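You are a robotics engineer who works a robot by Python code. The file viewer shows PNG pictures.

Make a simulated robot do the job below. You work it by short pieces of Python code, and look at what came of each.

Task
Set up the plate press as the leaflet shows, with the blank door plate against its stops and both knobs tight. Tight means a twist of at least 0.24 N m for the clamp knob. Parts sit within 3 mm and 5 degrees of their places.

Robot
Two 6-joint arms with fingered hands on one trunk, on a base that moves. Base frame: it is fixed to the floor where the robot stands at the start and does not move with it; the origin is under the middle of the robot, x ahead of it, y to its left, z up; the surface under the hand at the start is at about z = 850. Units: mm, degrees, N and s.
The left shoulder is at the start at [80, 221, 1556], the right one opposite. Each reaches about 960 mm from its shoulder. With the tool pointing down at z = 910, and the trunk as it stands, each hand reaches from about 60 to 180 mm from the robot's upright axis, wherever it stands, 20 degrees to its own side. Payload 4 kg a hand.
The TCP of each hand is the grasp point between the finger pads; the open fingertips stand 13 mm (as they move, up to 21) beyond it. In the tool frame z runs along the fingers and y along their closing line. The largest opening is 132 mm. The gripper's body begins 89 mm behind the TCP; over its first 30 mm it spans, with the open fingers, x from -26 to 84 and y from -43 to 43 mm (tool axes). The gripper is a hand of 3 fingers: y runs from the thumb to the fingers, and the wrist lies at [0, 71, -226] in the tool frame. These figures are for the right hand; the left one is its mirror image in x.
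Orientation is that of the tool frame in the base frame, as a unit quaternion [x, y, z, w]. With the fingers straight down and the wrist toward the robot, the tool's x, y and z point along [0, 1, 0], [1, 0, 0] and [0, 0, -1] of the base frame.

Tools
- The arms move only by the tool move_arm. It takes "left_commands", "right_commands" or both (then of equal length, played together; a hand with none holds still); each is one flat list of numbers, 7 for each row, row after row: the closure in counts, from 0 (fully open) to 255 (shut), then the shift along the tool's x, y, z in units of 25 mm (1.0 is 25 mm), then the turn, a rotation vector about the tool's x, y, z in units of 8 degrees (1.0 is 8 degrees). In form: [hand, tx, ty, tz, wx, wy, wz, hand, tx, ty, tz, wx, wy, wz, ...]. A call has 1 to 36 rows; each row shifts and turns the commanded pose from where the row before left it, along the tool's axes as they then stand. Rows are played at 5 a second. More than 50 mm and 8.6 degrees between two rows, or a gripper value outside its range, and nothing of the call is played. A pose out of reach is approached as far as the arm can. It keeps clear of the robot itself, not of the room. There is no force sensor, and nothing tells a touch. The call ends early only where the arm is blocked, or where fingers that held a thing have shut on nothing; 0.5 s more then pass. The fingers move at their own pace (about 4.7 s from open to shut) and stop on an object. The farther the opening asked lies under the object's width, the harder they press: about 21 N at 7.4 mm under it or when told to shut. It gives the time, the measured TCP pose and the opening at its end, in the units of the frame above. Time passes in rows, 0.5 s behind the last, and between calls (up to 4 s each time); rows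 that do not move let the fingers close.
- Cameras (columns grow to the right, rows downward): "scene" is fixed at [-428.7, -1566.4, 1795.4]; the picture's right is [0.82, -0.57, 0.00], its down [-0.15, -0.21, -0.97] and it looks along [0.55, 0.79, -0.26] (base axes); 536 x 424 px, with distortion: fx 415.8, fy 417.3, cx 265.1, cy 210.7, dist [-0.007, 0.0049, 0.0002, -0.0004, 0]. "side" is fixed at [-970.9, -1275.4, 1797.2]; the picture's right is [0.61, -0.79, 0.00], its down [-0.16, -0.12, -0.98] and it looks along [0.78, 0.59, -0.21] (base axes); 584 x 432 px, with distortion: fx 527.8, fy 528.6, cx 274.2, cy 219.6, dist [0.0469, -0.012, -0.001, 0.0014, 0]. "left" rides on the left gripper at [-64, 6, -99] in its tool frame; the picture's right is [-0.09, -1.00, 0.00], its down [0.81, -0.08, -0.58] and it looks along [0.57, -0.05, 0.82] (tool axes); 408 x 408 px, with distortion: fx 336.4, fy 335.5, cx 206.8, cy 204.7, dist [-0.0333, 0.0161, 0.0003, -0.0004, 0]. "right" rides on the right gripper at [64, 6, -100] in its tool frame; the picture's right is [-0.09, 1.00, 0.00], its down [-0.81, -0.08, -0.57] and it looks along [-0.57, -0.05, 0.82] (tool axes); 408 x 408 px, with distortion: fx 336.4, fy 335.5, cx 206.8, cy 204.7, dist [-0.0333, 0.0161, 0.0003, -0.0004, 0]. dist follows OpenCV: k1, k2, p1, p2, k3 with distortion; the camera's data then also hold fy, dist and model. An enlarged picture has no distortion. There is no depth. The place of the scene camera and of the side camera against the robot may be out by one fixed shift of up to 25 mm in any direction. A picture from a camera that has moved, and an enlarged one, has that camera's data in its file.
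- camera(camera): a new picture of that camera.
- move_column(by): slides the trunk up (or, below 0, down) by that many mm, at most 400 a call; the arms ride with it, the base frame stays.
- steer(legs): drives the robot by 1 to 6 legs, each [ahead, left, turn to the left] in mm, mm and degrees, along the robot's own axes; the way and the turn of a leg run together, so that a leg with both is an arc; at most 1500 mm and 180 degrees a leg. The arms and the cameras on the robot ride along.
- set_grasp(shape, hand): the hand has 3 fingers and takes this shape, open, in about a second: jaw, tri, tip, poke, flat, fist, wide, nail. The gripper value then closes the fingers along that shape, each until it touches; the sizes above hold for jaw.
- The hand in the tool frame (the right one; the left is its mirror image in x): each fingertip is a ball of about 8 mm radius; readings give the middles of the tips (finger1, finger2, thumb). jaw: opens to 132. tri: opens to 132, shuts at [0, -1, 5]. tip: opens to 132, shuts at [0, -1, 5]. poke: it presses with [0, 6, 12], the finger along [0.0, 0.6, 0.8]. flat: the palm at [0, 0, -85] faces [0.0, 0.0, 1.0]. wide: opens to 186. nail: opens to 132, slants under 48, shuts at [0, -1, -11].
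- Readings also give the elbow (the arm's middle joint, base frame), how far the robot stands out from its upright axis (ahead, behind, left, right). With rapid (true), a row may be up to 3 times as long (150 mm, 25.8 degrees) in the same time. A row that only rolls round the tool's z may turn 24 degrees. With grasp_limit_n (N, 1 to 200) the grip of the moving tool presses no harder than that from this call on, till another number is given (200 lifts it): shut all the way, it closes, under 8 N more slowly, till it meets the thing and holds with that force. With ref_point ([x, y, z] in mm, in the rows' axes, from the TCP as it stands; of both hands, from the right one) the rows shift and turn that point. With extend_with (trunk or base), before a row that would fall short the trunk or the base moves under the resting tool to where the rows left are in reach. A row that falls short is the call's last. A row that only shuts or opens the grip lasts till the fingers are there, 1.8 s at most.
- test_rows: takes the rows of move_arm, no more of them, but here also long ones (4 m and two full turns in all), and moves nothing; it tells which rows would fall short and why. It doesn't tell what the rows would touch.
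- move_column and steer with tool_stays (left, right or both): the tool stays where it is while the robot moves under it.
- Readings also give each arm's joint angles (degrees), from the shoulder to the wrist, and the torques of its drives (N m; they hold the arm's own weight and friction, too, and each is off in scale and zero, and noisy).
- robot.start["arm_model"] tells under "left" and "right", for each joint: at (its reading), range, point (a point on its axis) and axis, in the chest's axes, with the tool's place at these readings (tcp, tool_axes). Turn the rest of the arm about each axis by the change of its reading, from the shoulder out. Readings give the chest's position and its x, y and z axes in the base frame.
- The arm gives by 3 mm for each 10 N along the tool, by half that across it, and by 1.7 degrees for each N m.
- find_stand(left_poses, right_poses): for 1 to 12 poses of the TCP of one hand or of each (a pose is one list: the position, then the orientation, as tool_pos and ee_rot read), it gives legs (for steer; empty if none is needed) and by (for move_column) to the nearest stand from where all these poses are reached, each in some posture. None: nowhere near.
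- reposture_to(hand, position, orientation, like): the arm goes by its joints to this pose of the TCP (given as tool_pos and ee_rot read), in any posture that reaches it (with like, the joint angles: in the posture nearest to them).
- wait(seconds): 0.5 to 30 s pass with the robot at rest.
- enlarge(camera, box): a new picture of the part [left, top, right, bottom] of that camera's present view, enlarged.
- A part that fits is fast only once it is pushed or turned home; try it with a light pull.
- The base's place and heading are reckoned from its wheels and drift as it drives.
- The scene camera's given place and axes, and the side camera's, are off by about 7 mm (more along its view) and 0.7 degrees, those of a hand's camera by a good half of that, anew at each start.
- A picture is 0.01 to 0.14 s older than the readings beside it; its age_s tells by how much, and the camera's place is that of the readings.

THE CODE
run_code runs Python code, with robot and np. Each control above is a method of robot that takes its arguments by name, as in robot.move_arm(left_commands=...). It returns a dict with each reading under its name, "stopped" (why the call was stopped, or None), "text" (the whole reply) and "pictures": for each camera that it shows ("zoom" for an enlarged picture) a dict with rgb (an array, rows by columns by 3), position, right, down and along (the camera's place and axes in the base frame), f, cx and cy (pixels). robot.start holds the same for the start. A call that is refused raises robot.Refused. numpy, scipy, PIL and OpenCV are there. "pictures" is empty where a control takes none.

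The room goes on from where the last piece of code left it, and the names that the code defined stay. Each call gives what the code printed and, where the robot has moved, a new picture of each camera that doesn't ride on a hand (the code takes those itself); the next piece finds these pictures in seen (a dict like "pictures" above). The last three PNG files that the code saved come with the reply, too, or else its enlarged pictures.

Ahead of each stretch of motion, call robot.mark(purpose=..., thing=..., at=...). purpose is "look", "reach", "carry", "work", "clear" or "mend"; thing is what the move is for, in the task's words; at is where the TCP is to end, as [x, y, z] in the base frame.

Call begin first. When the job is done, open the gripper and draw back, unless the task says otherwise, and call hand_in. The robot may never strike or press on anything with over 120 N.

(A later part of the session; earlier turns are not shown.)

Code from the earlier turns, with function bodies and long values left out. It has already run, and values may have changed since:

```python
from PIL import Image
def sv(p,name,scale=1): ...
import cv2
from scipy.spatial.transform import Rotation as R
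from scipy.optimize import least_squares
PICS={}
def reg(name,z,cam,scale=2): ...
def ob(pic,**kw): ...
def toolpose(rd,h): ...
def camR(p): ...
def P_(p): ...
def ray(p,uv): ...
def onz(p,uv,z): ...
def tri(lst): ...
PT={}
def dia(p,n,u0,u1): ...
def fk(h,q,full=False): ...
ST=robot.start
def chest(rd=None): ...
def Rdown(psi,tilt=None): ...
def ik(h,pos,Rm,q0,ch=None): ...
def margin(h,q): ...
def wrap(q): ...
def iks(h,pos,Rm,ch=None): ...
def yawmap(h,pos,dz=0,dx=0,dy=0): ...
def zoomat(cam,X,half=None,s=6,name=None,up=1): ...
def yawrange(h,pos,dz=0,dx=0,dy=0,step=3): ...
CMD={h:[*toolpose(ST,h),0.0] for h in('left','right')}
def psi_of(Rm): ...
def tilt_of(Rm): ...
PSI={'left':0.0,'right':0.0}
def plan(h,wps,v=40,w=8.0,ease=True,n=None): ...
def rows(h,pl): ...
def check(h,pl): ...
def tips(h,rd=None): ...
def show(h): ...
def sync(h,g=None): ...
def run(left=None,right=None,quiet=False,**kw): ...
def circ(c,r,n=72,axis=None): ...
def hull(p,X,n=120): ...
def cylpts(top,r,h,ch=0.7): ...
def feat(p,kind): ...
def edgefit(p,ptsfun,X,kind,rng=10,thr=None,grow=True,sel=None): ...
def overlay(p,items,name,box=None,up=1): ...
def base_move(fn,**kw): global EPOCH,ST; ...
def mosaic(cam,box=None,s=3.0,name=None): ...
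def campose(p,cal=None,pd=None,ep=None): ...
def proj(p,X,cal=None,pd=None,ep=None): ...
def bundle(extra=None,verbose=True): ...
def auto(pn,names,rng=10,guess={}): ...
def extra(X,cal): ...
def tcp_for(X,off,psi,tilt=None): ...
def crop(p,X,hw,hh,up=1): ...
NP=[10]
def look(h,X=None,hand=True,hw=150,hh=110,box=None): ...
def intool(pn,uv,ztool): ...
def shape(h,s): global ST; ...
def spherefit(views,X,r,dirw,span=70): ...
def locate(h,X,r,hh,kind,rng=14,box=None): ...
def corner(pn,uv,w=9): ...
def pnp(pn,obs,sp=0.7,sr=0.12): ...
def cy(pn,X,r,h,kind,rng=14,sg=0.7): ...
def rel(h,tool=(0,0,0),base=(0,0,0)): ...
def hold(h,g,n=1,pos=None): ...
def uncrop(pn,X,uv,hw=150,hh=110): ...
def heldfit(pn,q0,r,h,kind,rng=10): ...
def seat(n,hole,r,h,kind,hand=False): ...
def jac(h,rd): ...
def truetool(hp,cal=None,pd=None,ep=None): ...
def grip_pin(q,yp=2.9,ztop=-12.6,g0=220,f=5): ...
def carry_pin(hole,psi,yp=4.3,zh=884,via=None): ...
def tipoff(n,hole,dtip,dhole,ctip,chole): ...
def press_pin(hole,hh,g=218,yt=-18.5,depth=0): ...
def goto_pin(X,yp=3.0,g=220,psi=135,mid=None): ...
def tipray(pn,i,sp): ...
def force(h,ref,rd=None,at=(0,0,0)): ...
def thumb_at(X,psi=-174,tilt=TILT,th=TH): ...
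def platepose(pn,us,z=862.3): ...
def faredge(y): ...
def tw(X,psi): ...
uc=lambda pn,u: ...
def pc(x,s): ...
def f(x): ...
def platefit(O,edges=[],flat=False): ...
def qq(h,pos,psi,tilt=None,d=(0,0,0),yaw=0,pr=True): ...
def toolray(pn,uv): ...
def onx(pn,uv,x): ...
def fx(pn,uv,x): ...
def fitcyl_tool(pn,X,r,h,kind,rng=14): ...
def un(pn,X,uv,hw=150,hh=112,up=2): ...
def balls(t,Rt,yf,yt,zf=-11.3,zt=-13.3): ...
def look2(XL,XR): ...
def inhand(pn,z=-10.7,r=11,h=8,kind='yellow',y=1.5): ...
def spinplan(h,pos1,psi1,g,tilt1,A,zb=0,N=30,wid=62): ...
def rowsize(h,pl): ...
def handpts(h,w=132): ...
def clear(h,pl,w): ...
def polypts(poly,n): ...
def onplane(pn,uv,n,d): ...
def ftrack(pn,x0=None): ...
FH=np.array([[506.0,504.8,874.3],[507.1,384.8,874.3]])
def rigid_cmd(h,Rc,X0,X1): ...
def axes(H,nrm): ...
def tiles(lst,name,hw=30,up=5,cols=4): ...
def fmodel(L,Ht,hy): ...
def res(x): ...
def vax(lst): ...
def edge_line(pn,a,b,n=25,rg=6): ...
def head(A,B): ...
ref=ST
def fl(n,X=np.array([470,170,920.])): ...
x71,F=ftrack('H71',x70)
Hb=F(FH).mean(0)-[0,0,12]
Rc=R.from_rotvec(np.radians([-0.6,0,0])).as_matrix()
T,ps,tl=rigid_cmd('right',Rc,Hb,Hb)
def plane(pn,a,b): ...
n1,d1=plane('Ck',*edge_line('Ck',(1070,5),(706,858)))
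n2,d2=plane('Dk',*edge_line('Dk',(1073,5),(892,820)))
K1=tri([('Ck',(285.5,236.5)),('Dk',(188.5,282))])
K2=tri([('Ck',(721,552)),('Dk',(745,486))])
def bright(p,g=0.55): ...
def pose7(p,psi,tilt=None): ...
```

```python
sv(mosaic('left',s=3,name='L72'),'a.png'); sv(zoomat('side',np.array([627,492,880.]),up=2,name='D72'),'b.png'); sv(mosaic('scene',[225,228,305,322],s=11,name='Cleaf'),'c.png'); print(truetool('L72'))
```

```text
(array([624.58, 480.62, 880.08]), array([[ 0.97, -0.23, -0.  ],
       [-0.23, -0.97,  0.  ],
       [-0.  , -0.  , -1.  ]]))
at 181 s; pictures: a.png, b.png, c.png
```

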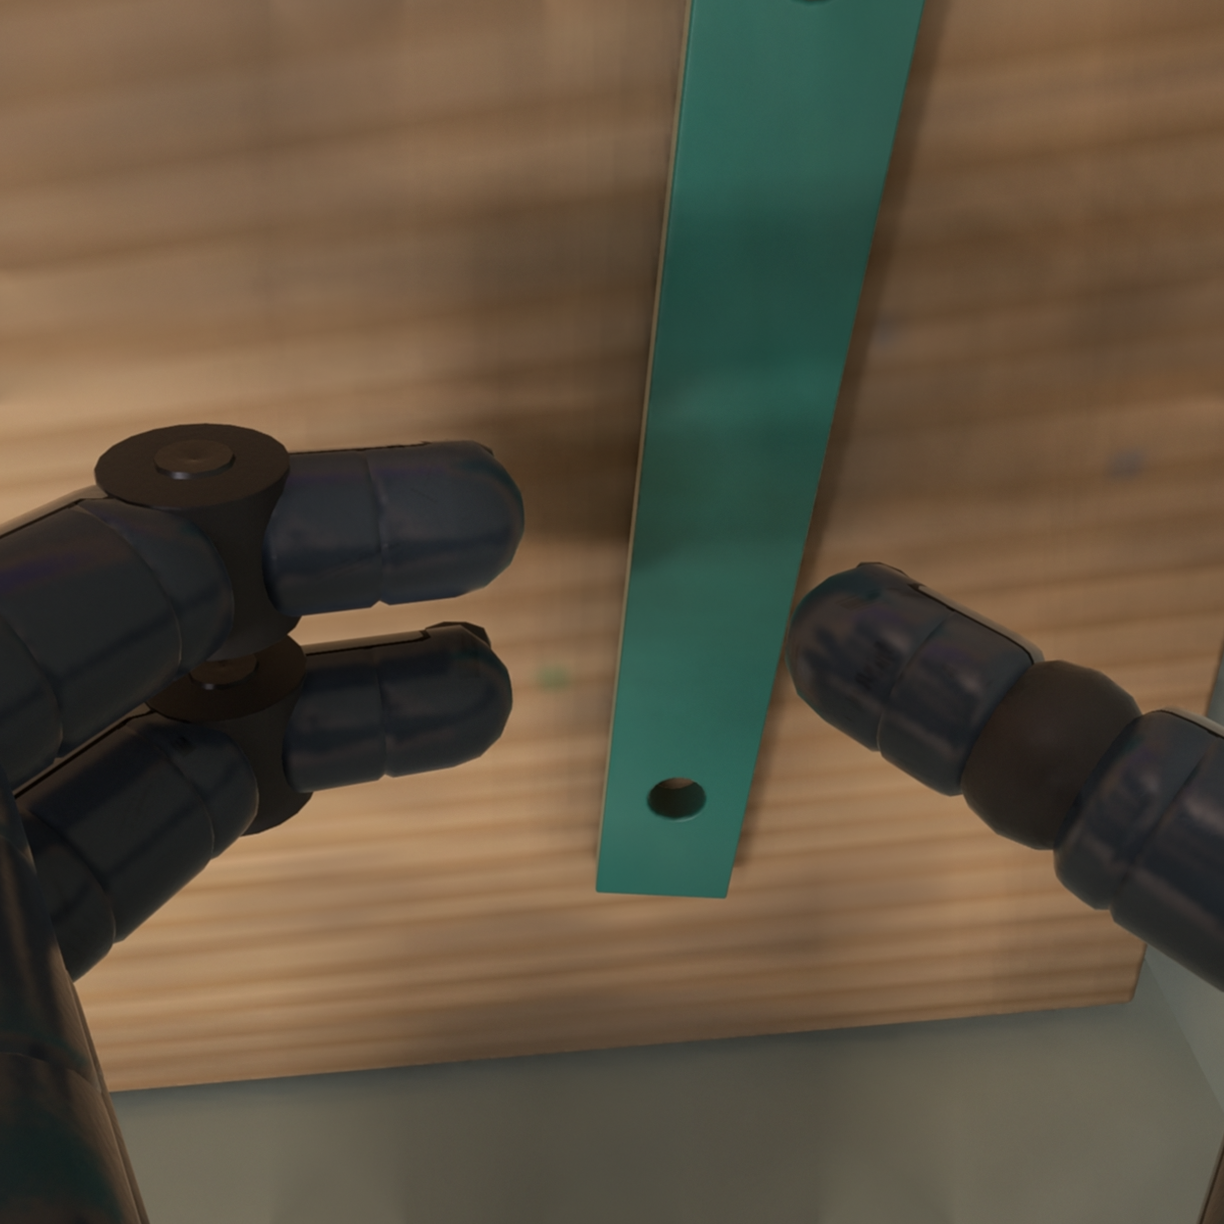

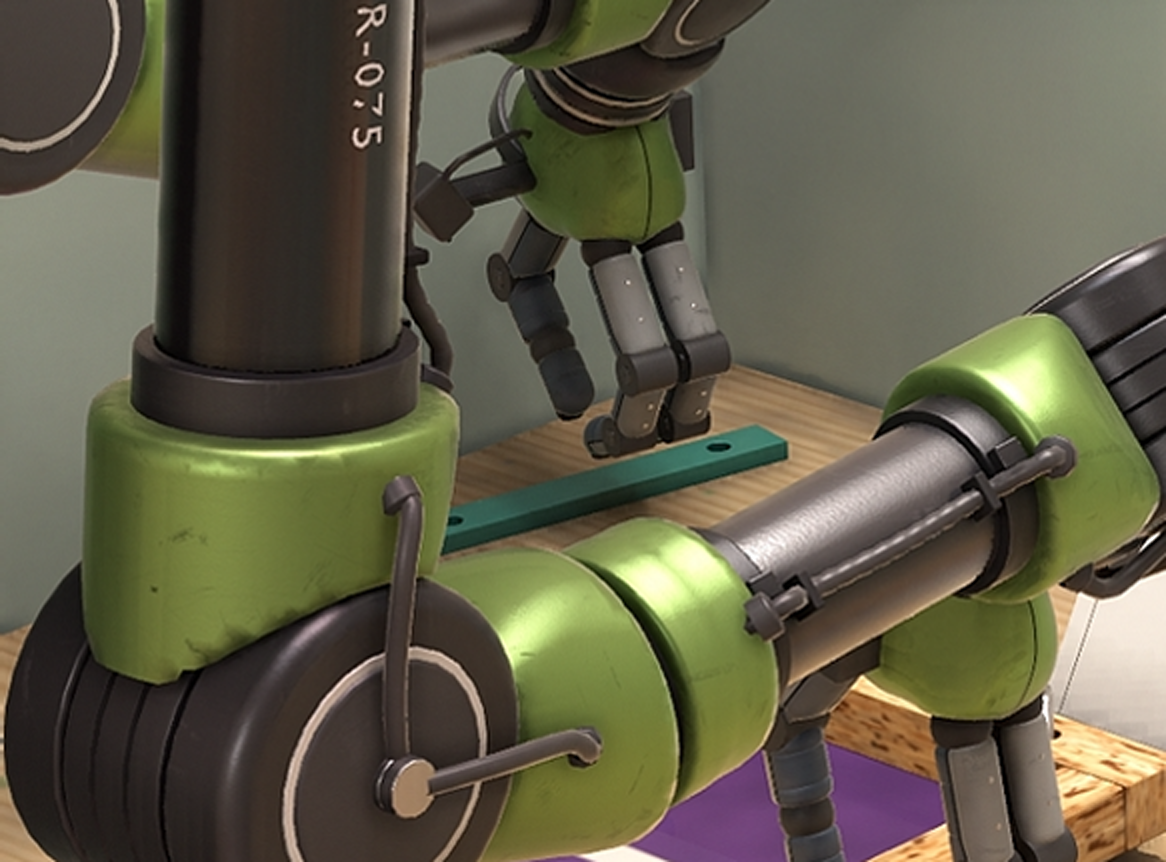

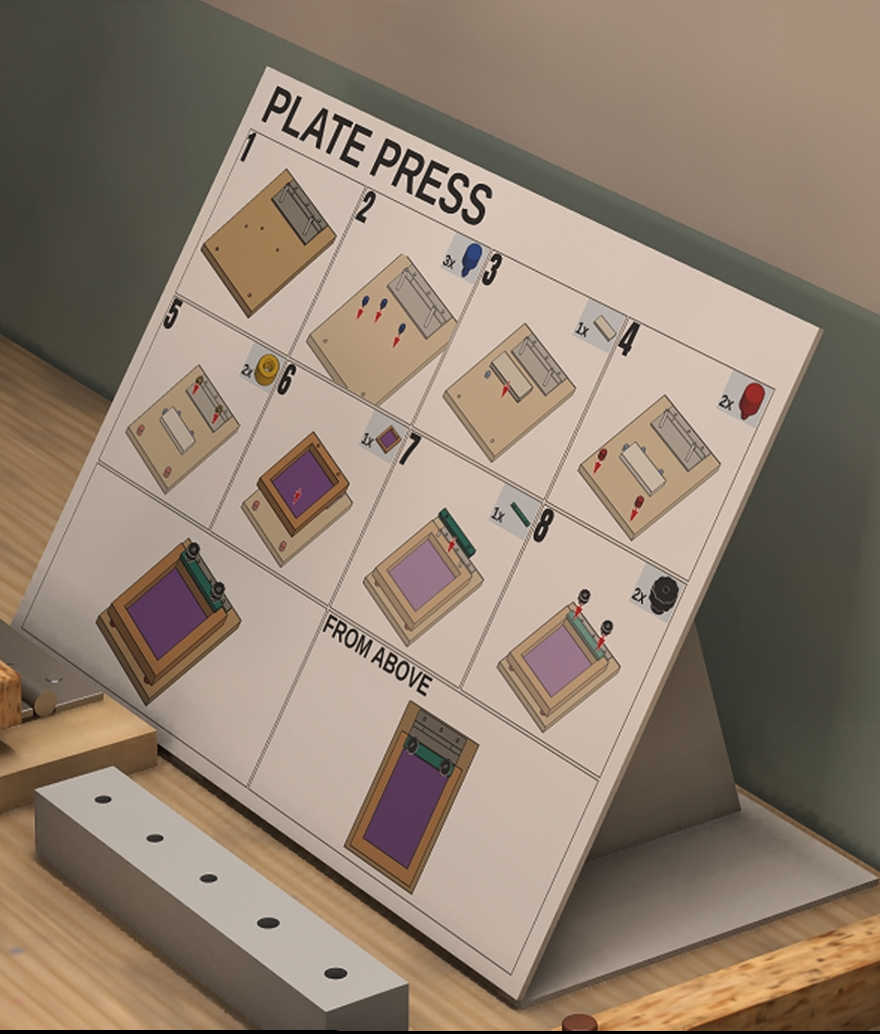

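```python
pn='L72'
t,Rt=pnp(pn,[(PT['bH2'],(676.5,799.5),2),(np.r_[PT['bH1'][:2]+5.2*np.array([0.974,-0.228]),858.3],(809,2),4)])
for nm,(a,b) in dict(fin=((692,8),(597,885)),thumb=((922,8),(728,890))).items():
    a,b=edge_line(pn,a,b,rg=3); A,B=onz(pn,a,858.3),onz(pn,b,858.3); print(nm,(A-t)@Rt,(B-t)@Rt,head(B,A))
print('hole2',onz(pn,(676.5,799.5),858.3),(onz(pn,(676.5,799.5),858.3)-t)@Rt,'dia',np.linalg.norm(onz(pn,(647,798),858.3)-onz(pn,(706,800),858.3)),'end',(onz(pn,(661,895),858.3)-t)@Rt,'h1 edge',(onz(pn,(809,2),858.3)-t)@Rt)
print('wall',onz(pn,(1131,1001),850.3),onz(pn,(1207,712),850.3),onz(pn,(1222,655),850.3),onz(pn,(110,1092),850.3))
print('bottom edge',(onz(pn,(685,8),850.3)-t)@Rt)
o,d=ray('D72',(499,277)); o=(o-t)@Rt; d=d@Rt; print('knuckle',o+d*(-9.5-o[0])/d[0])
```

```text
pnp L72 pd [ 0.06  0.99  1.43 -0.05  0.    0.  ] res [ 0.34 -0.9  -0.65  6.13] 
  true tool [626.28 480.43 879.53] minus reading [ 0.48  0.03 -0.27] psi -103.58 [0.04 0.05]
fin [-55.57   0.57  21.29] [81.57 -0.45 21.15] -13.15175168124141
thumb [-57.76 -23.46  21.3 ] [ 80.94 -24.46  21.16] -13.163943210857676
hole2 [686.27 478.67 858.3 ] [ 58.75 -12.37  21.17] dia 10.006803153161272 end [ 83.37 -12.6   21.15] h1 edge [-57.21 -11.58  21.3 ]
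wall [770.24 568.54 850.3 ] [687.39 569.36 850.3 ] [675.12 569.48 850.3 ] [769.75 336.65 850.3 ]
bottom edge [-54.96   0.55  29.29]
knuckle [ -9.5  -62.66 -52.33]
at 181 s; pictures: none, as the robot has not moved
```

```python
THING='green bar'; ref=ST
P0=CMD['right'][0].copy(); tl0=tilt_of(CMD['right'][1])
pr=plan('right',[(P0+[0,-3,42],PSI['right'],180,tl0),(np.array([395,-20,985.]),-118,178,[5,0,0]),(np.array([430,-120,990.]),-150,176,[0,0,0])],v=32)
d=np.array([-1.6,-11.9+1.3,33.5]); B=rel('left',d); ps=PSI['left']+0.42; Rm=Rdown(ps)
pl=[(rel('left',d*[f,f,0]+[0,0,z]),Rm,192,ps) for f,z in((0.15,1),(0.5,4),(0.85,9),(1,15),(1,21),(1,26),(1,30),(1,33.5),(1,33.5))]
check('right',pr)
robot.mark(purpose='reach',thing=THING,at=[float(x) for x in B])
run(left=pl,right=pr); print(force('left',ref)); sv(mosaic('left',s=3,name='L73a'),'b.png')
run(left=hold('left',255,3),grasp_limit_n=5); print(force('left',ref))
NP[0]=73; sv(mosaic('left',s=3,name='L73'),'a.png'); sv(zoomat('side',np.array([560,350,880.]),up=2,name='D73'),'c.png')
```

```text
right rows 12 margins [21 19 16 16 17 18 20 22 23 23 24 24] q end [ 20.41  -8.47   0.   122.62  29.71 -86.57 135.34]
every row is in reach
left t 183.4 pos [628.7 493.  849.2] err [3.34 2.31 0.7 ] psi -103.10 tilt [0.35 0.07] w 32.2 tips [[-12.1, 24.1, -10.0], [12.1, 23.8, -10.1], [-0.4, -25.3, -12.2]] 
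   q [3.2, 26.0, 0.0, 55.1, -40.5, -72.7, -96.8] tau [-3.05, 11.75, 2.29, 3.59, 0.07, 0.02, -0.16] chest [1.7, 172.1, 1485.8]
right t 183.4 pos [ 428.  -120.1  991.2] err [-2.  -0.1  1.2] psi -150.10 tilt [0.06 0.1 ] w 41.7 tips [[12.3, 27.5, 5.3], [-12.1, 28.3, 5.3], [0.5, -28.8, 3.8]] 
   q [20.4, -9.3, 0.0, 123.8, 29.8, -86.8, 135.5] tau [-0.37, 6.22, -0.5, 7.37, 0.21, 0.25, -0.05] chest [1.7, 172.1, 1485.8]
  >> left joints allow a turn about the tool's z of: [60.0, -50.0]
  >> right joints allow a turn about the tool's z of: [30.0, -40.0]
[-0.15  1.28  4.89]
left t 184.7 pos [628.9 493.  848.8] err [3.54 2.31 0.3 ] psi -103.10 tilt [0.24 0.09] w 20.6 tips [[-12.3, 16.2, -10.5], [12.5, 17.2, -10.6], [-0.2, -19.1, -12.8]] 
   q [3.2, 26.1, 0.0, 55.0, -40.4, -72.6, -96.8] tau [-2.93, 12.1, 1.78, 3.61, 0.04, -0.25, -0.29] chest [1.9, 172.3, 1485.8]
  >> left joints allow a turn about the tool's z of: [60.0, -50.0]
[1.24 1.5  3.5 ]
at 185 s; pictures: scene, side, b.png, a.png, c.png
```

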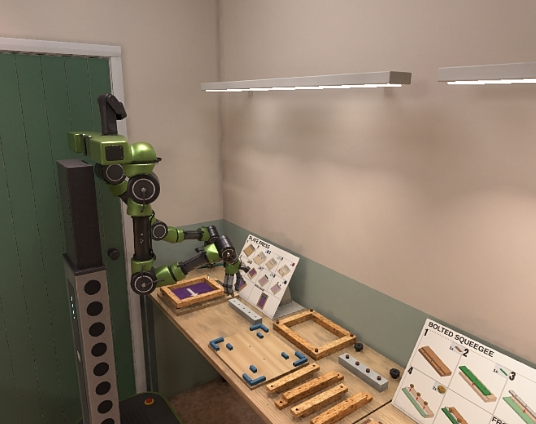

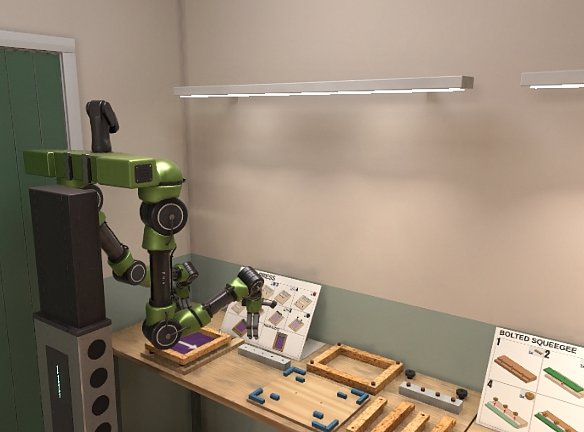

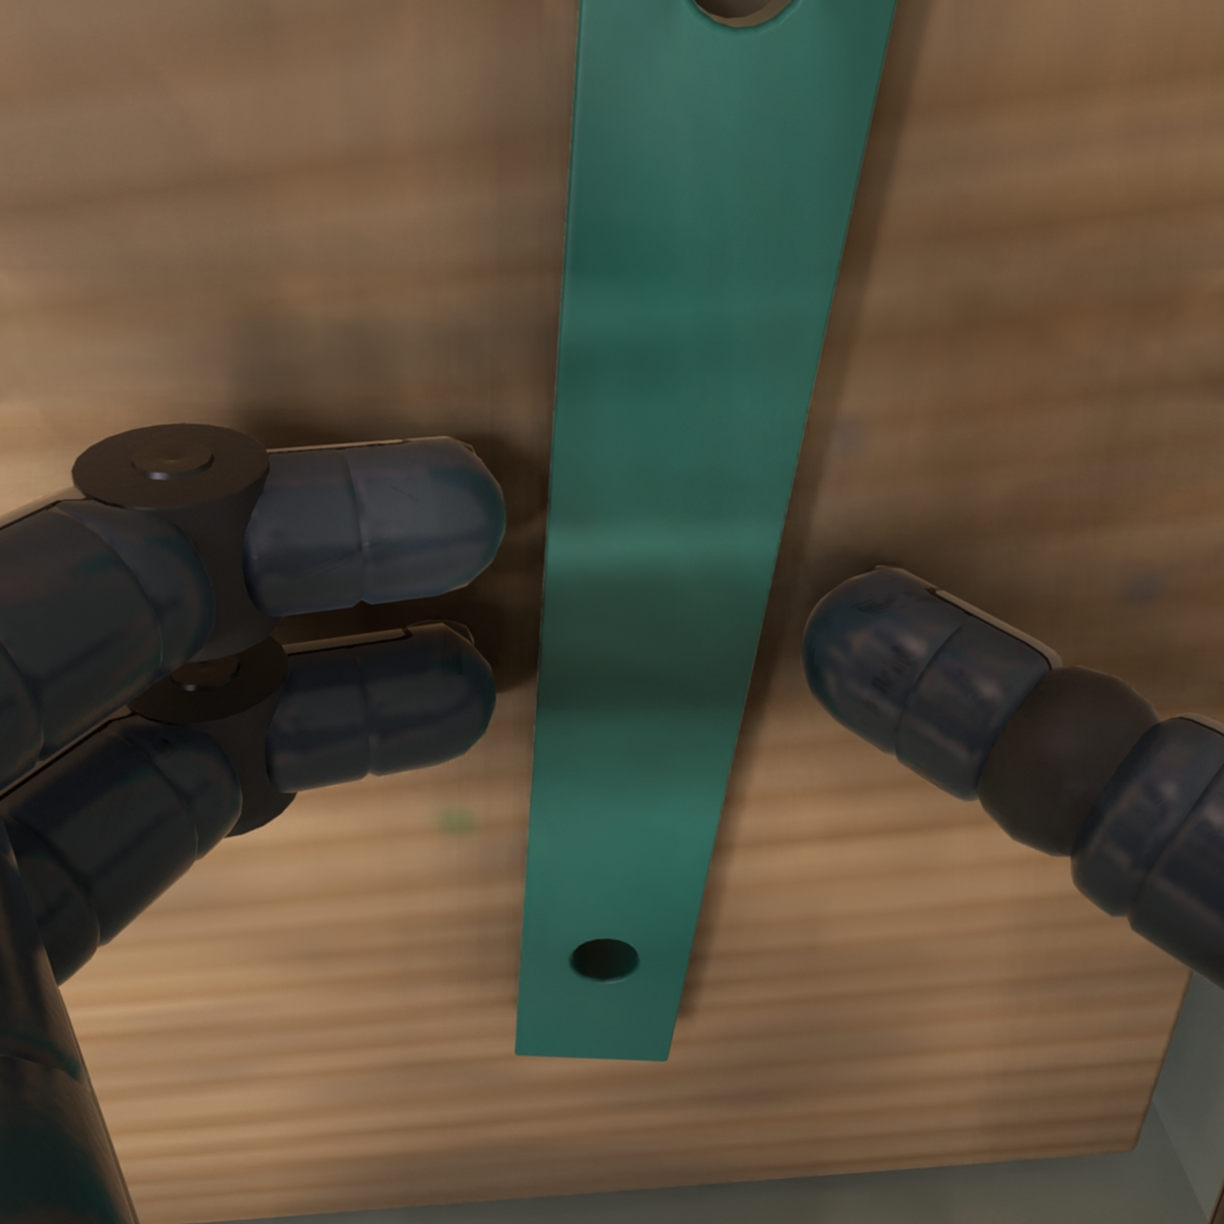

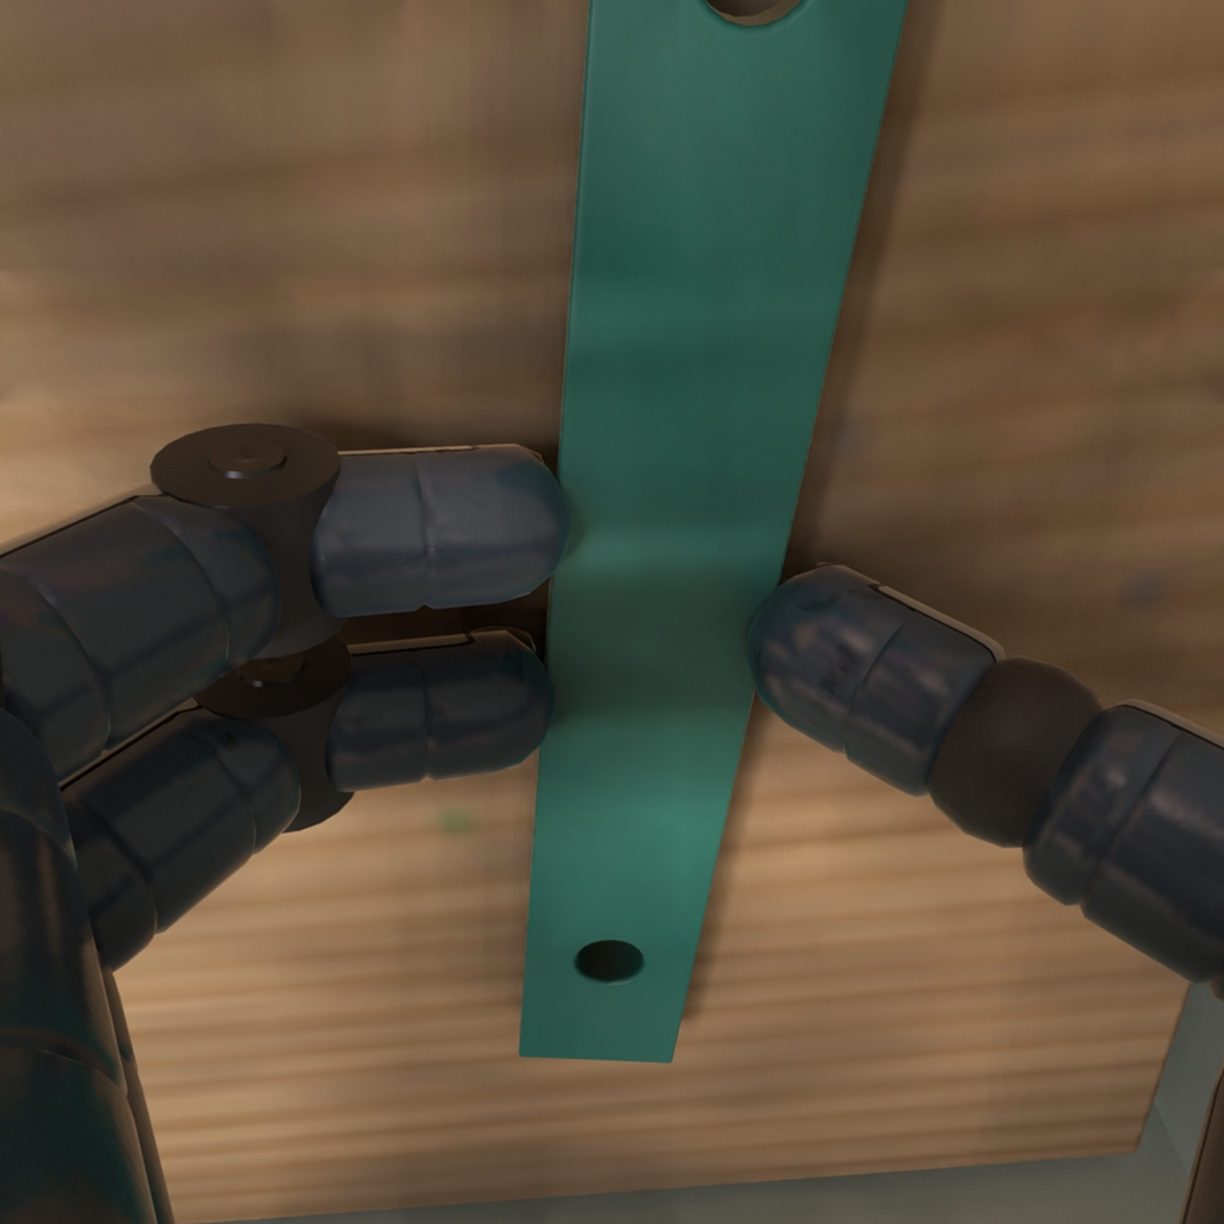

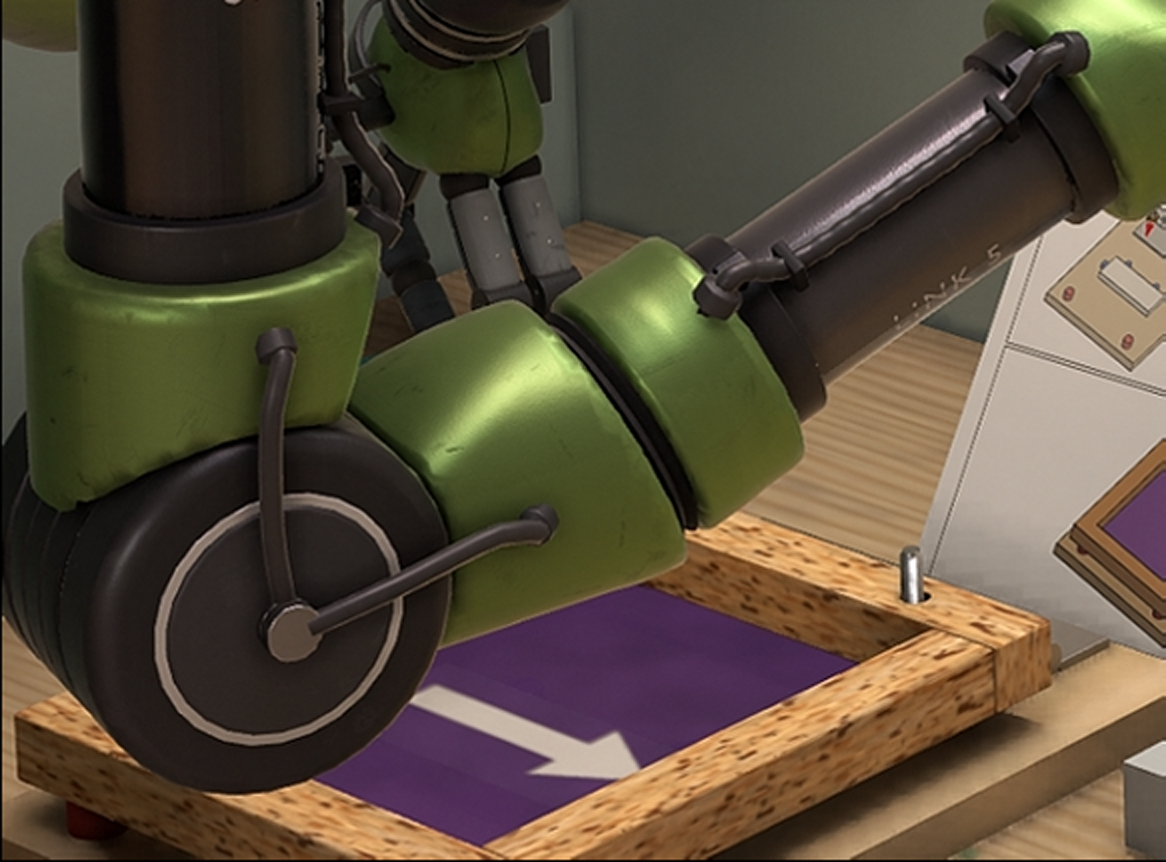

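```python
robot.mark(purpose='carry',thing=THING,at=[483.,171.,905.])
run(left=sum([hold('left',255,1,rel('left',(0,y,-z))) for y,z in((0,3),(0.5,8),(2,15))],[])); print(force('left',ref))
NP[0]=74; sv(mosaic('left',s=3,name='L74'),'a.png')
def barfit(pn,h2,h1e,edges,end):
    """pose of the bar in the tool frame"""
    t,Rt=truetool(pn); E=[edge_line(pn,*e,rg=5) for e in edges]
    def W(x,X): return (R.from_rotvec(np.radians(x[3:])).apply(X)+x[:3])@Rt.T+t
    def res(x):
        r=list(proj(pn,W(x,[60,0,0]))-h2)
        r.append(proj(pn,W(x,circ([-60,0,0],5.1)))[:,1].max()-h1e)
        for (a,b),y in zip(E,(12,-12)):
            A,B=proj(pn,W(x,[-50,y,0])),proj(pn,W(x,[80,y,0])); n=np.array([B[1]-A[1],A[0]-B[0]]); n/=np.linalg.norm(n); r+=[(a-A)@n,(b-A)@n]
        for u,y in zip(end,(12,-12)): r.append(proj(pn,W(x,[84.8,y,0]))[1]-u)
        return np.r_[r,x[3]/2]
    s=least_squares(res,[0,-1,-10.7,0,0,0]); print('bar in tool',s.x,'res',s.fun); return s.x
xb=barfit('L73',(609.5,961.5),27,(((590,8),(521,1050)),((906,8),(673,1055))),(1056,1062))
```

```text
left t 186.1 pos [625.9 489.2 861.3] err [ 0.98  0.47 -2.2 ] psi -103.21 tilt [0.14 0.21] w 4.8 tips [[-12.3, 9.3, -10.9], [11.1, 11.2, -10.3], [-0.9, -12.0, -12.0]] 
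   q [3.0, 25.1, 0.0, 58.8, -39.8, -75.0, -98.7] tau [-1.83, 13.47, 1.53, 4.63, -0.54, -0.06, -0.26] chest [2.2, 172.3, 1485.8]
STOPPED stopped in row 3 (left hand): the held thing left the tool; the commanded pose is now the measured one
time: 186.1
left_tool_pos: [625.9, 489.2, 861.3]
left_ee_rot: [0.993, -0.115, -0.002, -0.001]
left_gripper_width: 4.8
left_shape: nail
left_fingertips: [[-12.3, 9.3, -10.9], [11.1, 11.2, -10.3], [-0.9, -12.0, -12.0]]
left_joint angles: [3.0, 25.1, 0.0, 58.8, -39.8, -75.0, -98.7]
left_joint torques: [-1.83, 13.47, 1.53, 4.63, -0.54, -0.06, -0.26]
left_elbow: [273.4, 402.0, 1161.9]
right_tool_pos: [428.1, -119.9, 991.2]
right_ee_rot: [0.866, -0.5, 0.001, 0.001]
right_gripper_width: 41.7
right_shape: jaw
right_fingertips: [[12.3, 27.5, 5.3], [-12.1, 28.3, 5.3], [0.5, -28.8, 3.8]]
right_joint angles: [20.3, -9.4, 0.0, 123.9, 29.6, -86.7, 135.5]
right_joint torques: [-0.01, 6.57, -0.51, 7.17, 0.25, 0.21, -0.09]
right_elbow: [59.3, -38.5, 1109.0]
left joints allow a turn about the tool's z of: [60.0, -60.0]
trunk travel left (down, up): [-738.0, 102.0]
robot x, y, heading: [2.6, 170.5, -0.1]
stands out: [663.0, 290.0, 388.0, 386.0]
chest position: [2.2, 172.3, 1485.8]
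chest axes: [[1.0, 0.0016, -0.0022], [-0.0016, 1.0, 0.0], [0.0022, 0.0, 1.0]]
stopped in row 3 (left hand): the held thing left the tool; the commanded pose is now the measured one
  >> left joints allow a turn about the tool's z of: [60.0, -60.0]
  >> stopped in row 3 (left hand): the held thing left the tool; the commanded pose is now the measured one
[ 0.29 -0.64  1.74]
bar in tool [ -2.01  -1.18 -11.59  -0.6    0.19   0.2 ] res [-0.03 -1.12  0.15  0.28  0.63 -0.28 -0.7   0.49  0.25 -0.3 ]
at 186 s; pictures: scene, side, a.png
```

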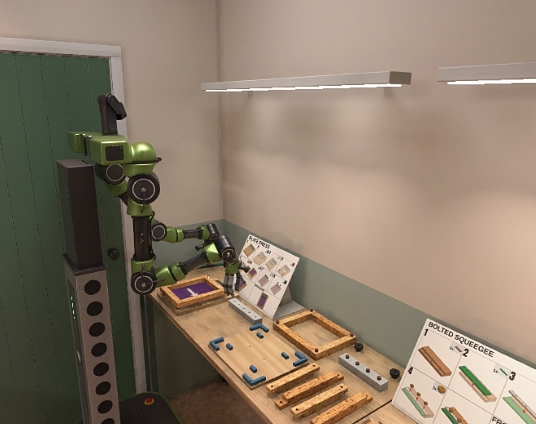

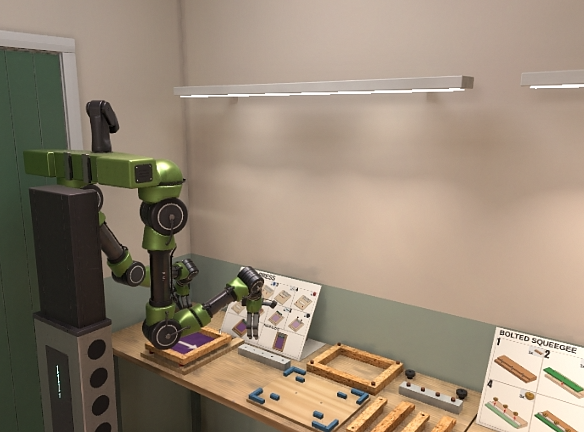

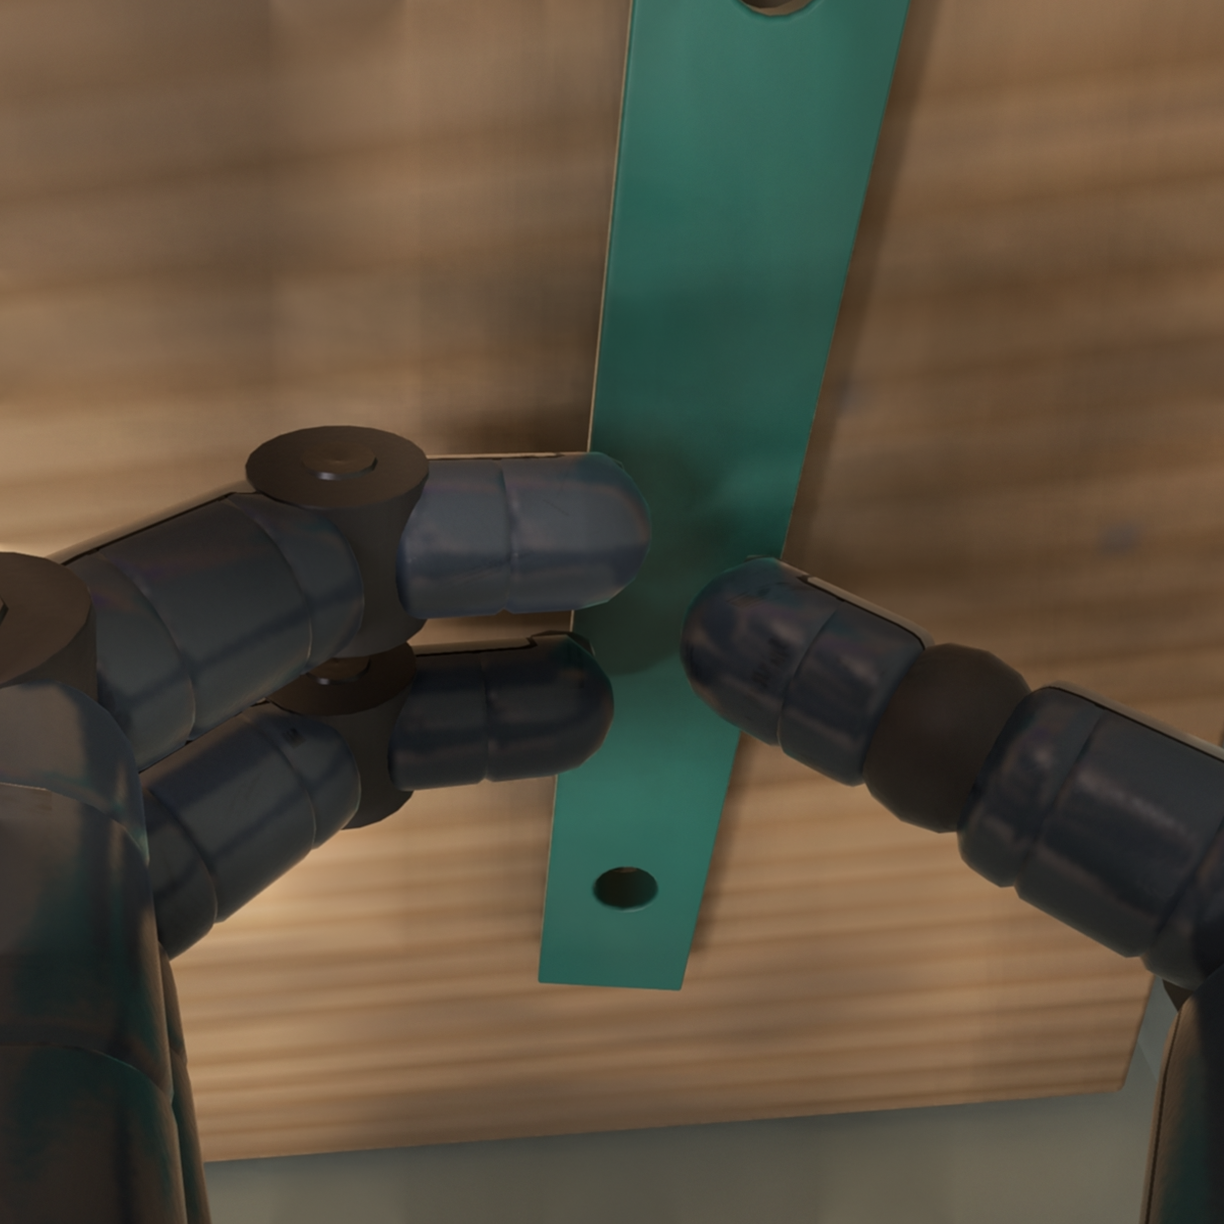

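```python
sync('left',255)
ims=[]
for pn,u in(('R56',(410,620)),('R66a',(390,560)),('R56',(820,500)),('R66a',(840,430)),('R56',(820,680)),('R66a',(845,605))):
    x0,y0=u[0]-100,u[1]-85; im=cv2.resize(PICS[pn]['rgb'][y0:y0+170,x0:x0+200],None,fx=3,fy=3,interpolation=cv2.INTER_CUBIC); ims.append((255*(im/255.)**0.6).astype(np.uint8))
Image.fromarray(np.vstack([np.hstack(ims[i:i+2]) for i in(0,2)])).save('a.png')
X=np.array(ST['right_tool_pos']); a=zoomat('scene',X,up=2,name='C74'); b=zoomat('side',X,up=2,name='D74')
Image.fromarray(np.hstack([crop(a,X,100,110,3),crop(b,X,100,110,3)])).save('b.png')
```

```text
at 186 s; pictures: a.png, b.png
```

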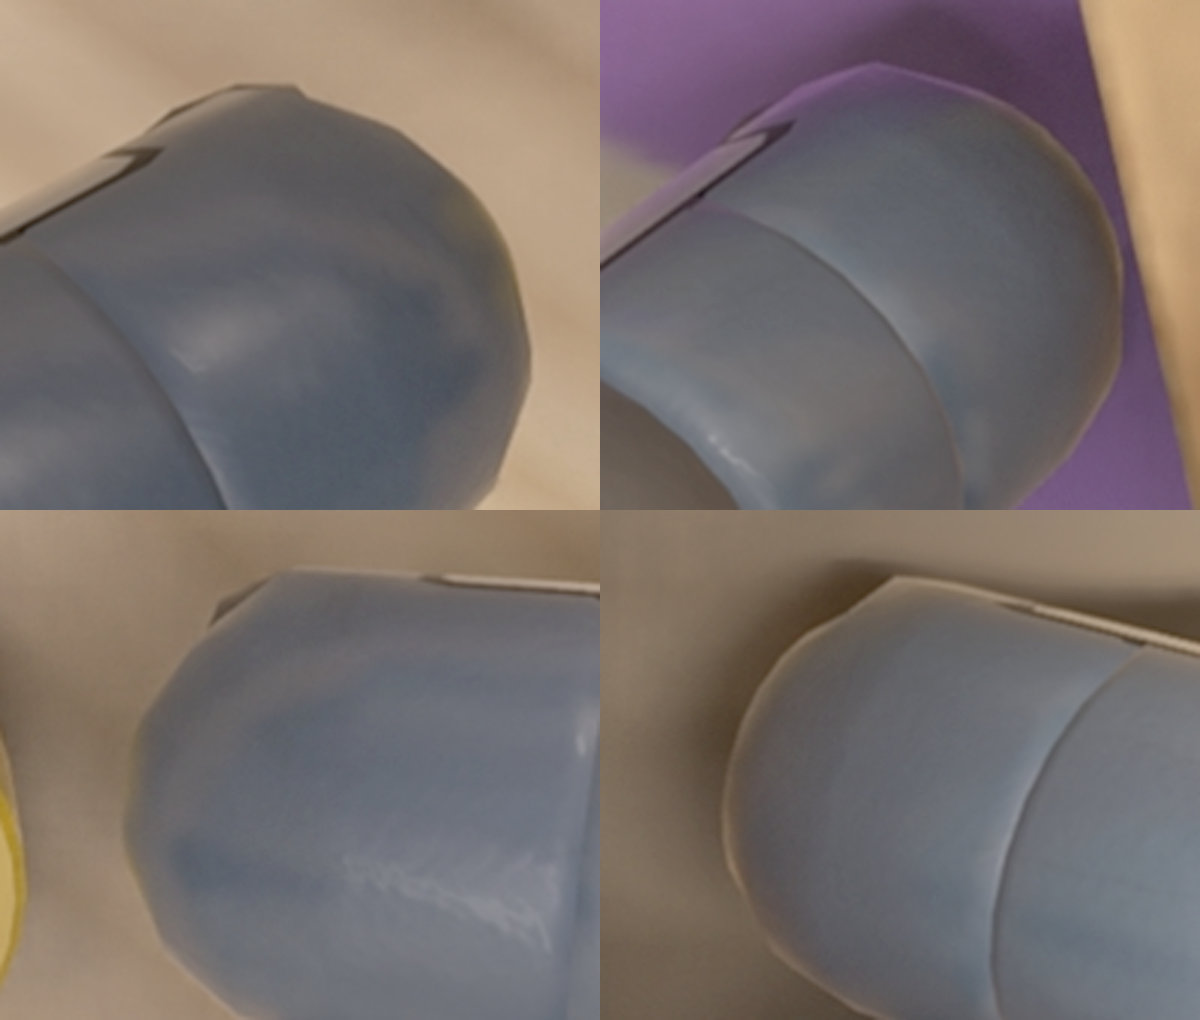

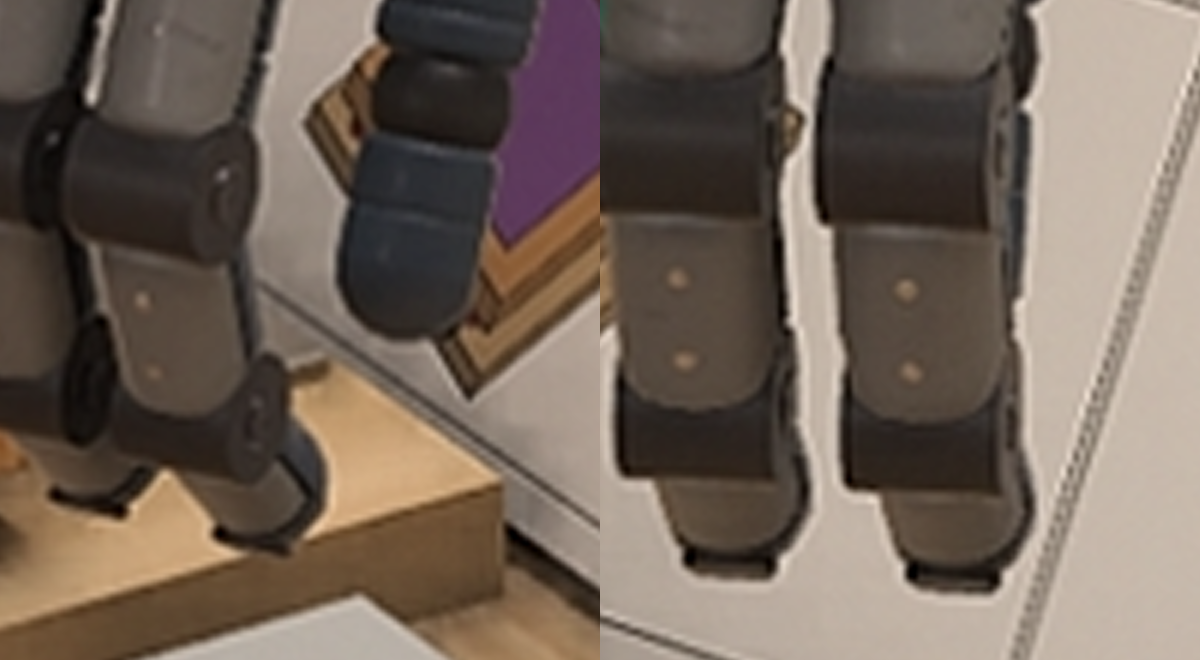

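```python
robot.mark(purpose='mend',thing=THING,at=[626.,491.,863.])
run(left=plan('left',[(np.array([620.5,472,888.]),-102.8,200,[0,0,0])],v=16),quiet=True)
shape('left','jaw')
P0=CMD['left'][0].copy(); T=np.array([624.2,490.6,877.5]); Rm=Rdown(-102.7)
S=np.clip((np.arange(1,18)-4)/13,0,1); S=S*S*(3-2*S)
run(left=[(P0+(T-P0)*[s,s,(i+1)/17],Rm,187,-102.7) for i,s in enumerate(S)])
NP[0]=75; sv(mosaic('left',s=3,name='L75'),'a.png')
```

```text
>> left joints allow a turn about the tool's z of: [60.0, -280.0]
['time: 188.3', 'left_tool_pos: [621.2, 471.9, 887.8]', 'left_ee_rot: [0.994, -0.111, 0.002, 0.001]', 'left_gripper_width: 129.7', 'left_shape: jaw', 'left_fingertips: [[-11.5, 72.4, 5.4], [11.8, 72.2, 6.1], [-0.6, -71.5, 5.1]]', 'left_joint angles: [1.2, 22.9, 0.0, 66.9, -39.0, -80.6, -100.4]', 'left_joint torques: [-2.31, 12.88, 1.58, 5.51, -0.63, 0.01, -0.24]', 'left_elbow: [259.0, 397.3, 1154.4]', 'trunk travel left (down, up): [-738.0, 102.0]', 'robot x, y, heading: [2.6, 170.5, -0.1]', 'stands out: [656.0, 290.0, 383.0, 386.0]', 'chest position: [2.2, 172.3, 1485.8]', 'chest axes: [[1.0, 0.0016, -0.0022], [-0.0016, 1.0, 0.0], [0.0022, 0.0, 1.0]]']
left t 192.0 pos [624.9 489.8 877.4] err [ 0.7 -0.8 -0.1] psi -102.74 tilt [-0.14 -0.22] w 36.4 tips [[-12.3, 25.8, 4.5], [12.7, 25.7, 5.1], [0.9, -27.2, 4.3]] 
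   q [3.1, 24.1, 0.0, 63.3, -39.1, -77.6, -100.4] tau [-1.78, 14.36, 1.74, 5.42, -0.52, 0.05, -0.25] chest [2.2, 172.3, 1485.8]
  >> left joints allow a turn about the tool's z of: [60.0, -80.0]
at 192 s; pictures: scene, side, a.png
```

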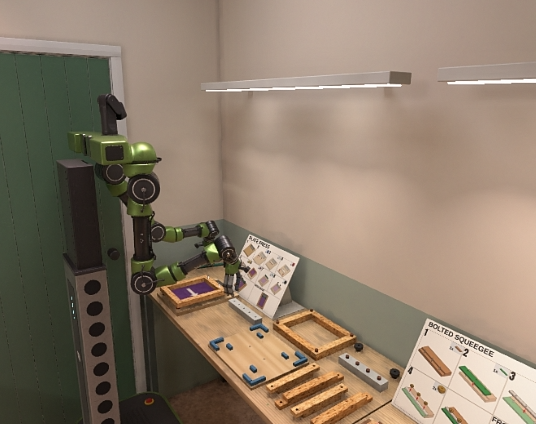

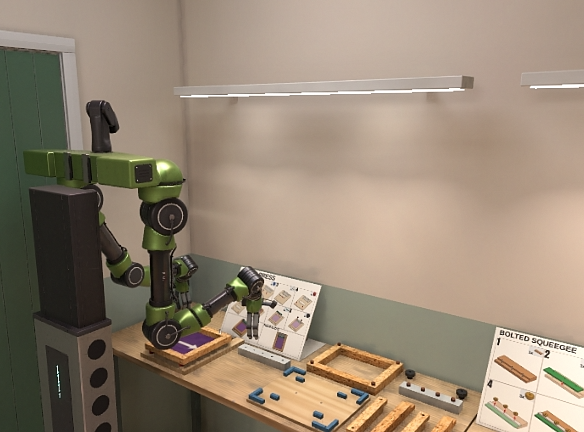

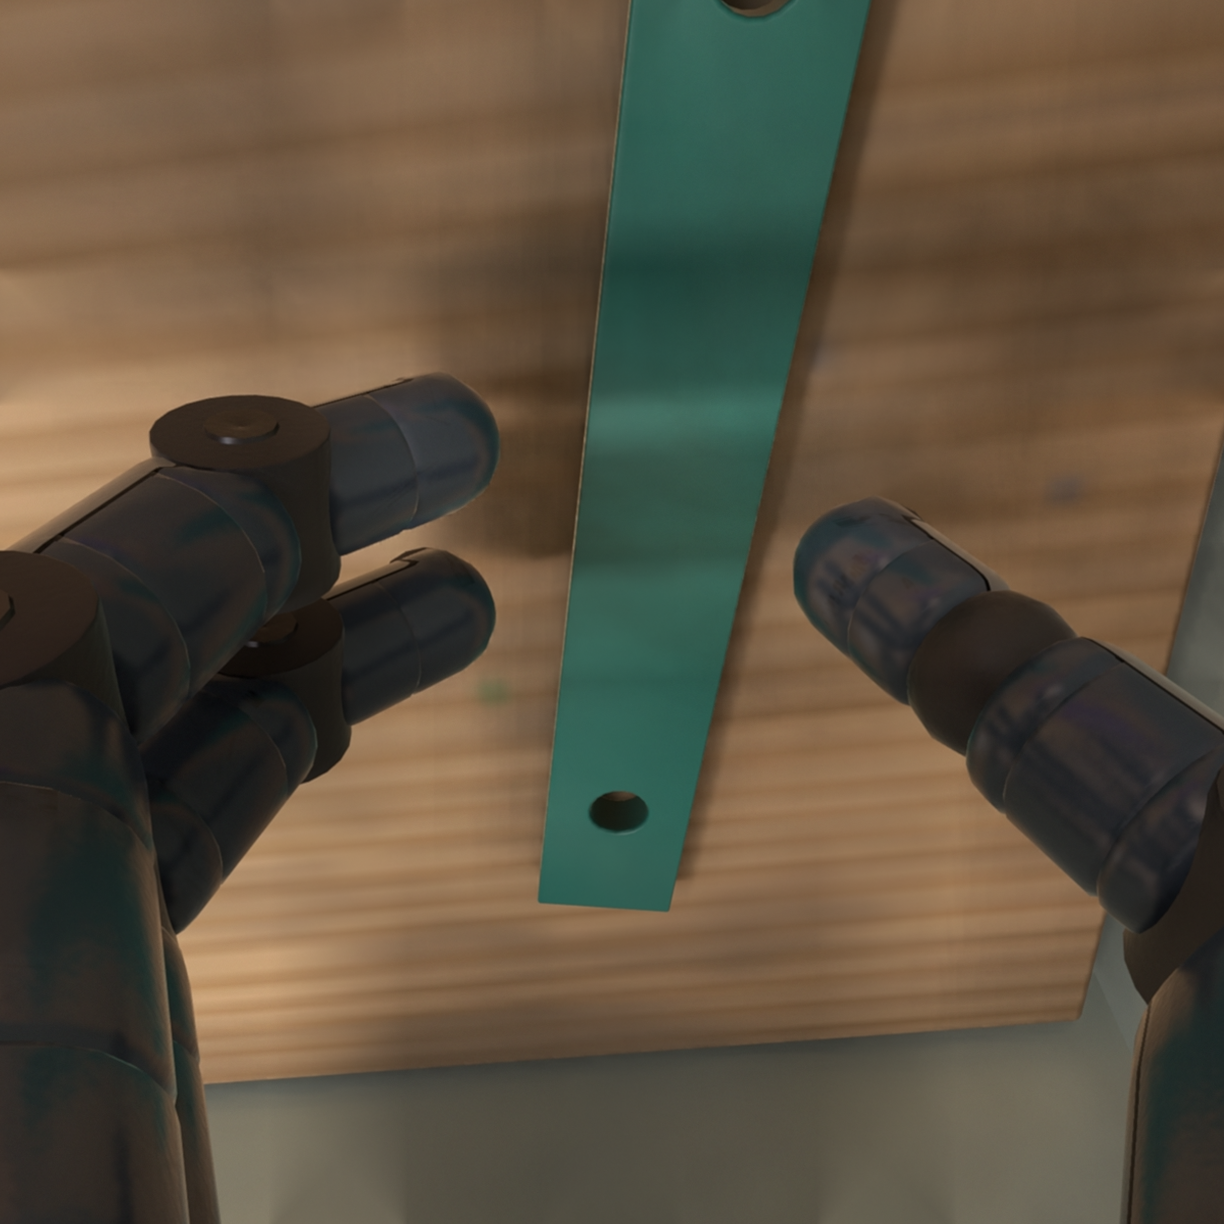

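```python
xb=barfit('L75',(618.5,812),18,(((633,8),(540,897)),((868,8),(670,905))),(902,911)); print(truetool('L75')[0])
xb74=barfit('L74',(626,889),16,(((633,8),(540,976)),((907,8),(683,984))),(981,990)); print(truetool('L74')[0])
print('thumb joint',onx('L75',(995,680),0),'ball',onx('L75',(866,572),0), 'finger mid',onx('L75',(-20,612),-20.5),'distal',onx('L75',(240,432),-20))
print('right thumb knuckle',onx('H66',(-25,812),9.5))
```

```text
bar in tool [-0.56 -3.91 18.28 -0.21 -0.11  1.27] res [ 0.11 -1.07  0.17  0.35  0.59 -0.34 -0.52  0.52  0.22 -0.11]
[624.6  488.96 876.89]
bar in tool [-2.01 -4.19  1.6   0.04  0.26  0.75] res [-0.47 -1.74  0.22  0.46  0.48 -0.51 -0.95  0.89  0.28  0.02]
[625.48 488.12 860.73]
thumb joint [  0.   -37.19 -16.52] ball [  0.   -27.35   3.37] finger mid [-20.5   48.71 -43.68] distal [-20.    40.61 -12.58]
right thumb knuckle [  9.5  -48.33 -41.56]
at 192 s; pictures: none, as the robot has not moved
```

```python
ref=ST; d=np.array([-0.6,-3.9+0.8,16.8]); ps=-103.95; Rm=Rdown(ps,-1.0*np.array([0.974,-0.228,0]))
pl=[(rel('left',d*[f,f,0]+[0,0,z]),Rm,187,ps) for f,z in((0.7,4),(1,9),(1,13.5),(1,16.8),(1,16.8))]
run(left=pl+[(pl[-1][0],Rm,255,ps)]*3,grasp_limit_n=14); print(force('left',ref))
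NP[0]=76; sv(mosaic('left',s=3,name='L76'),'a.png')
```

```text
left t 195.5 pos [626.8 495.6 864.7] err [2.5  1.84 4.  ] psi -103.67 tilt [-0.81 -0.02] w 21.7 tips [[-12.5, 13.9, 5.2], [11.6, 13.3, 4.7], [-0.3, -22.0, 3.3]] 
   q [4.0, 24.9, 0.0, 59.8, -38.5, -74.4, -100.3] tau [-2.27, 9.58, 1.82, 2.52, 0.08, -0.17, -0.28] chest [1.3, 171.9, 1485.8]
  >> left joints allow a turn about the tool's z of: [60.0, -60.0]
[0.53 0.71 7.52]
at 196 s; pictures: scene, side, a.png
```

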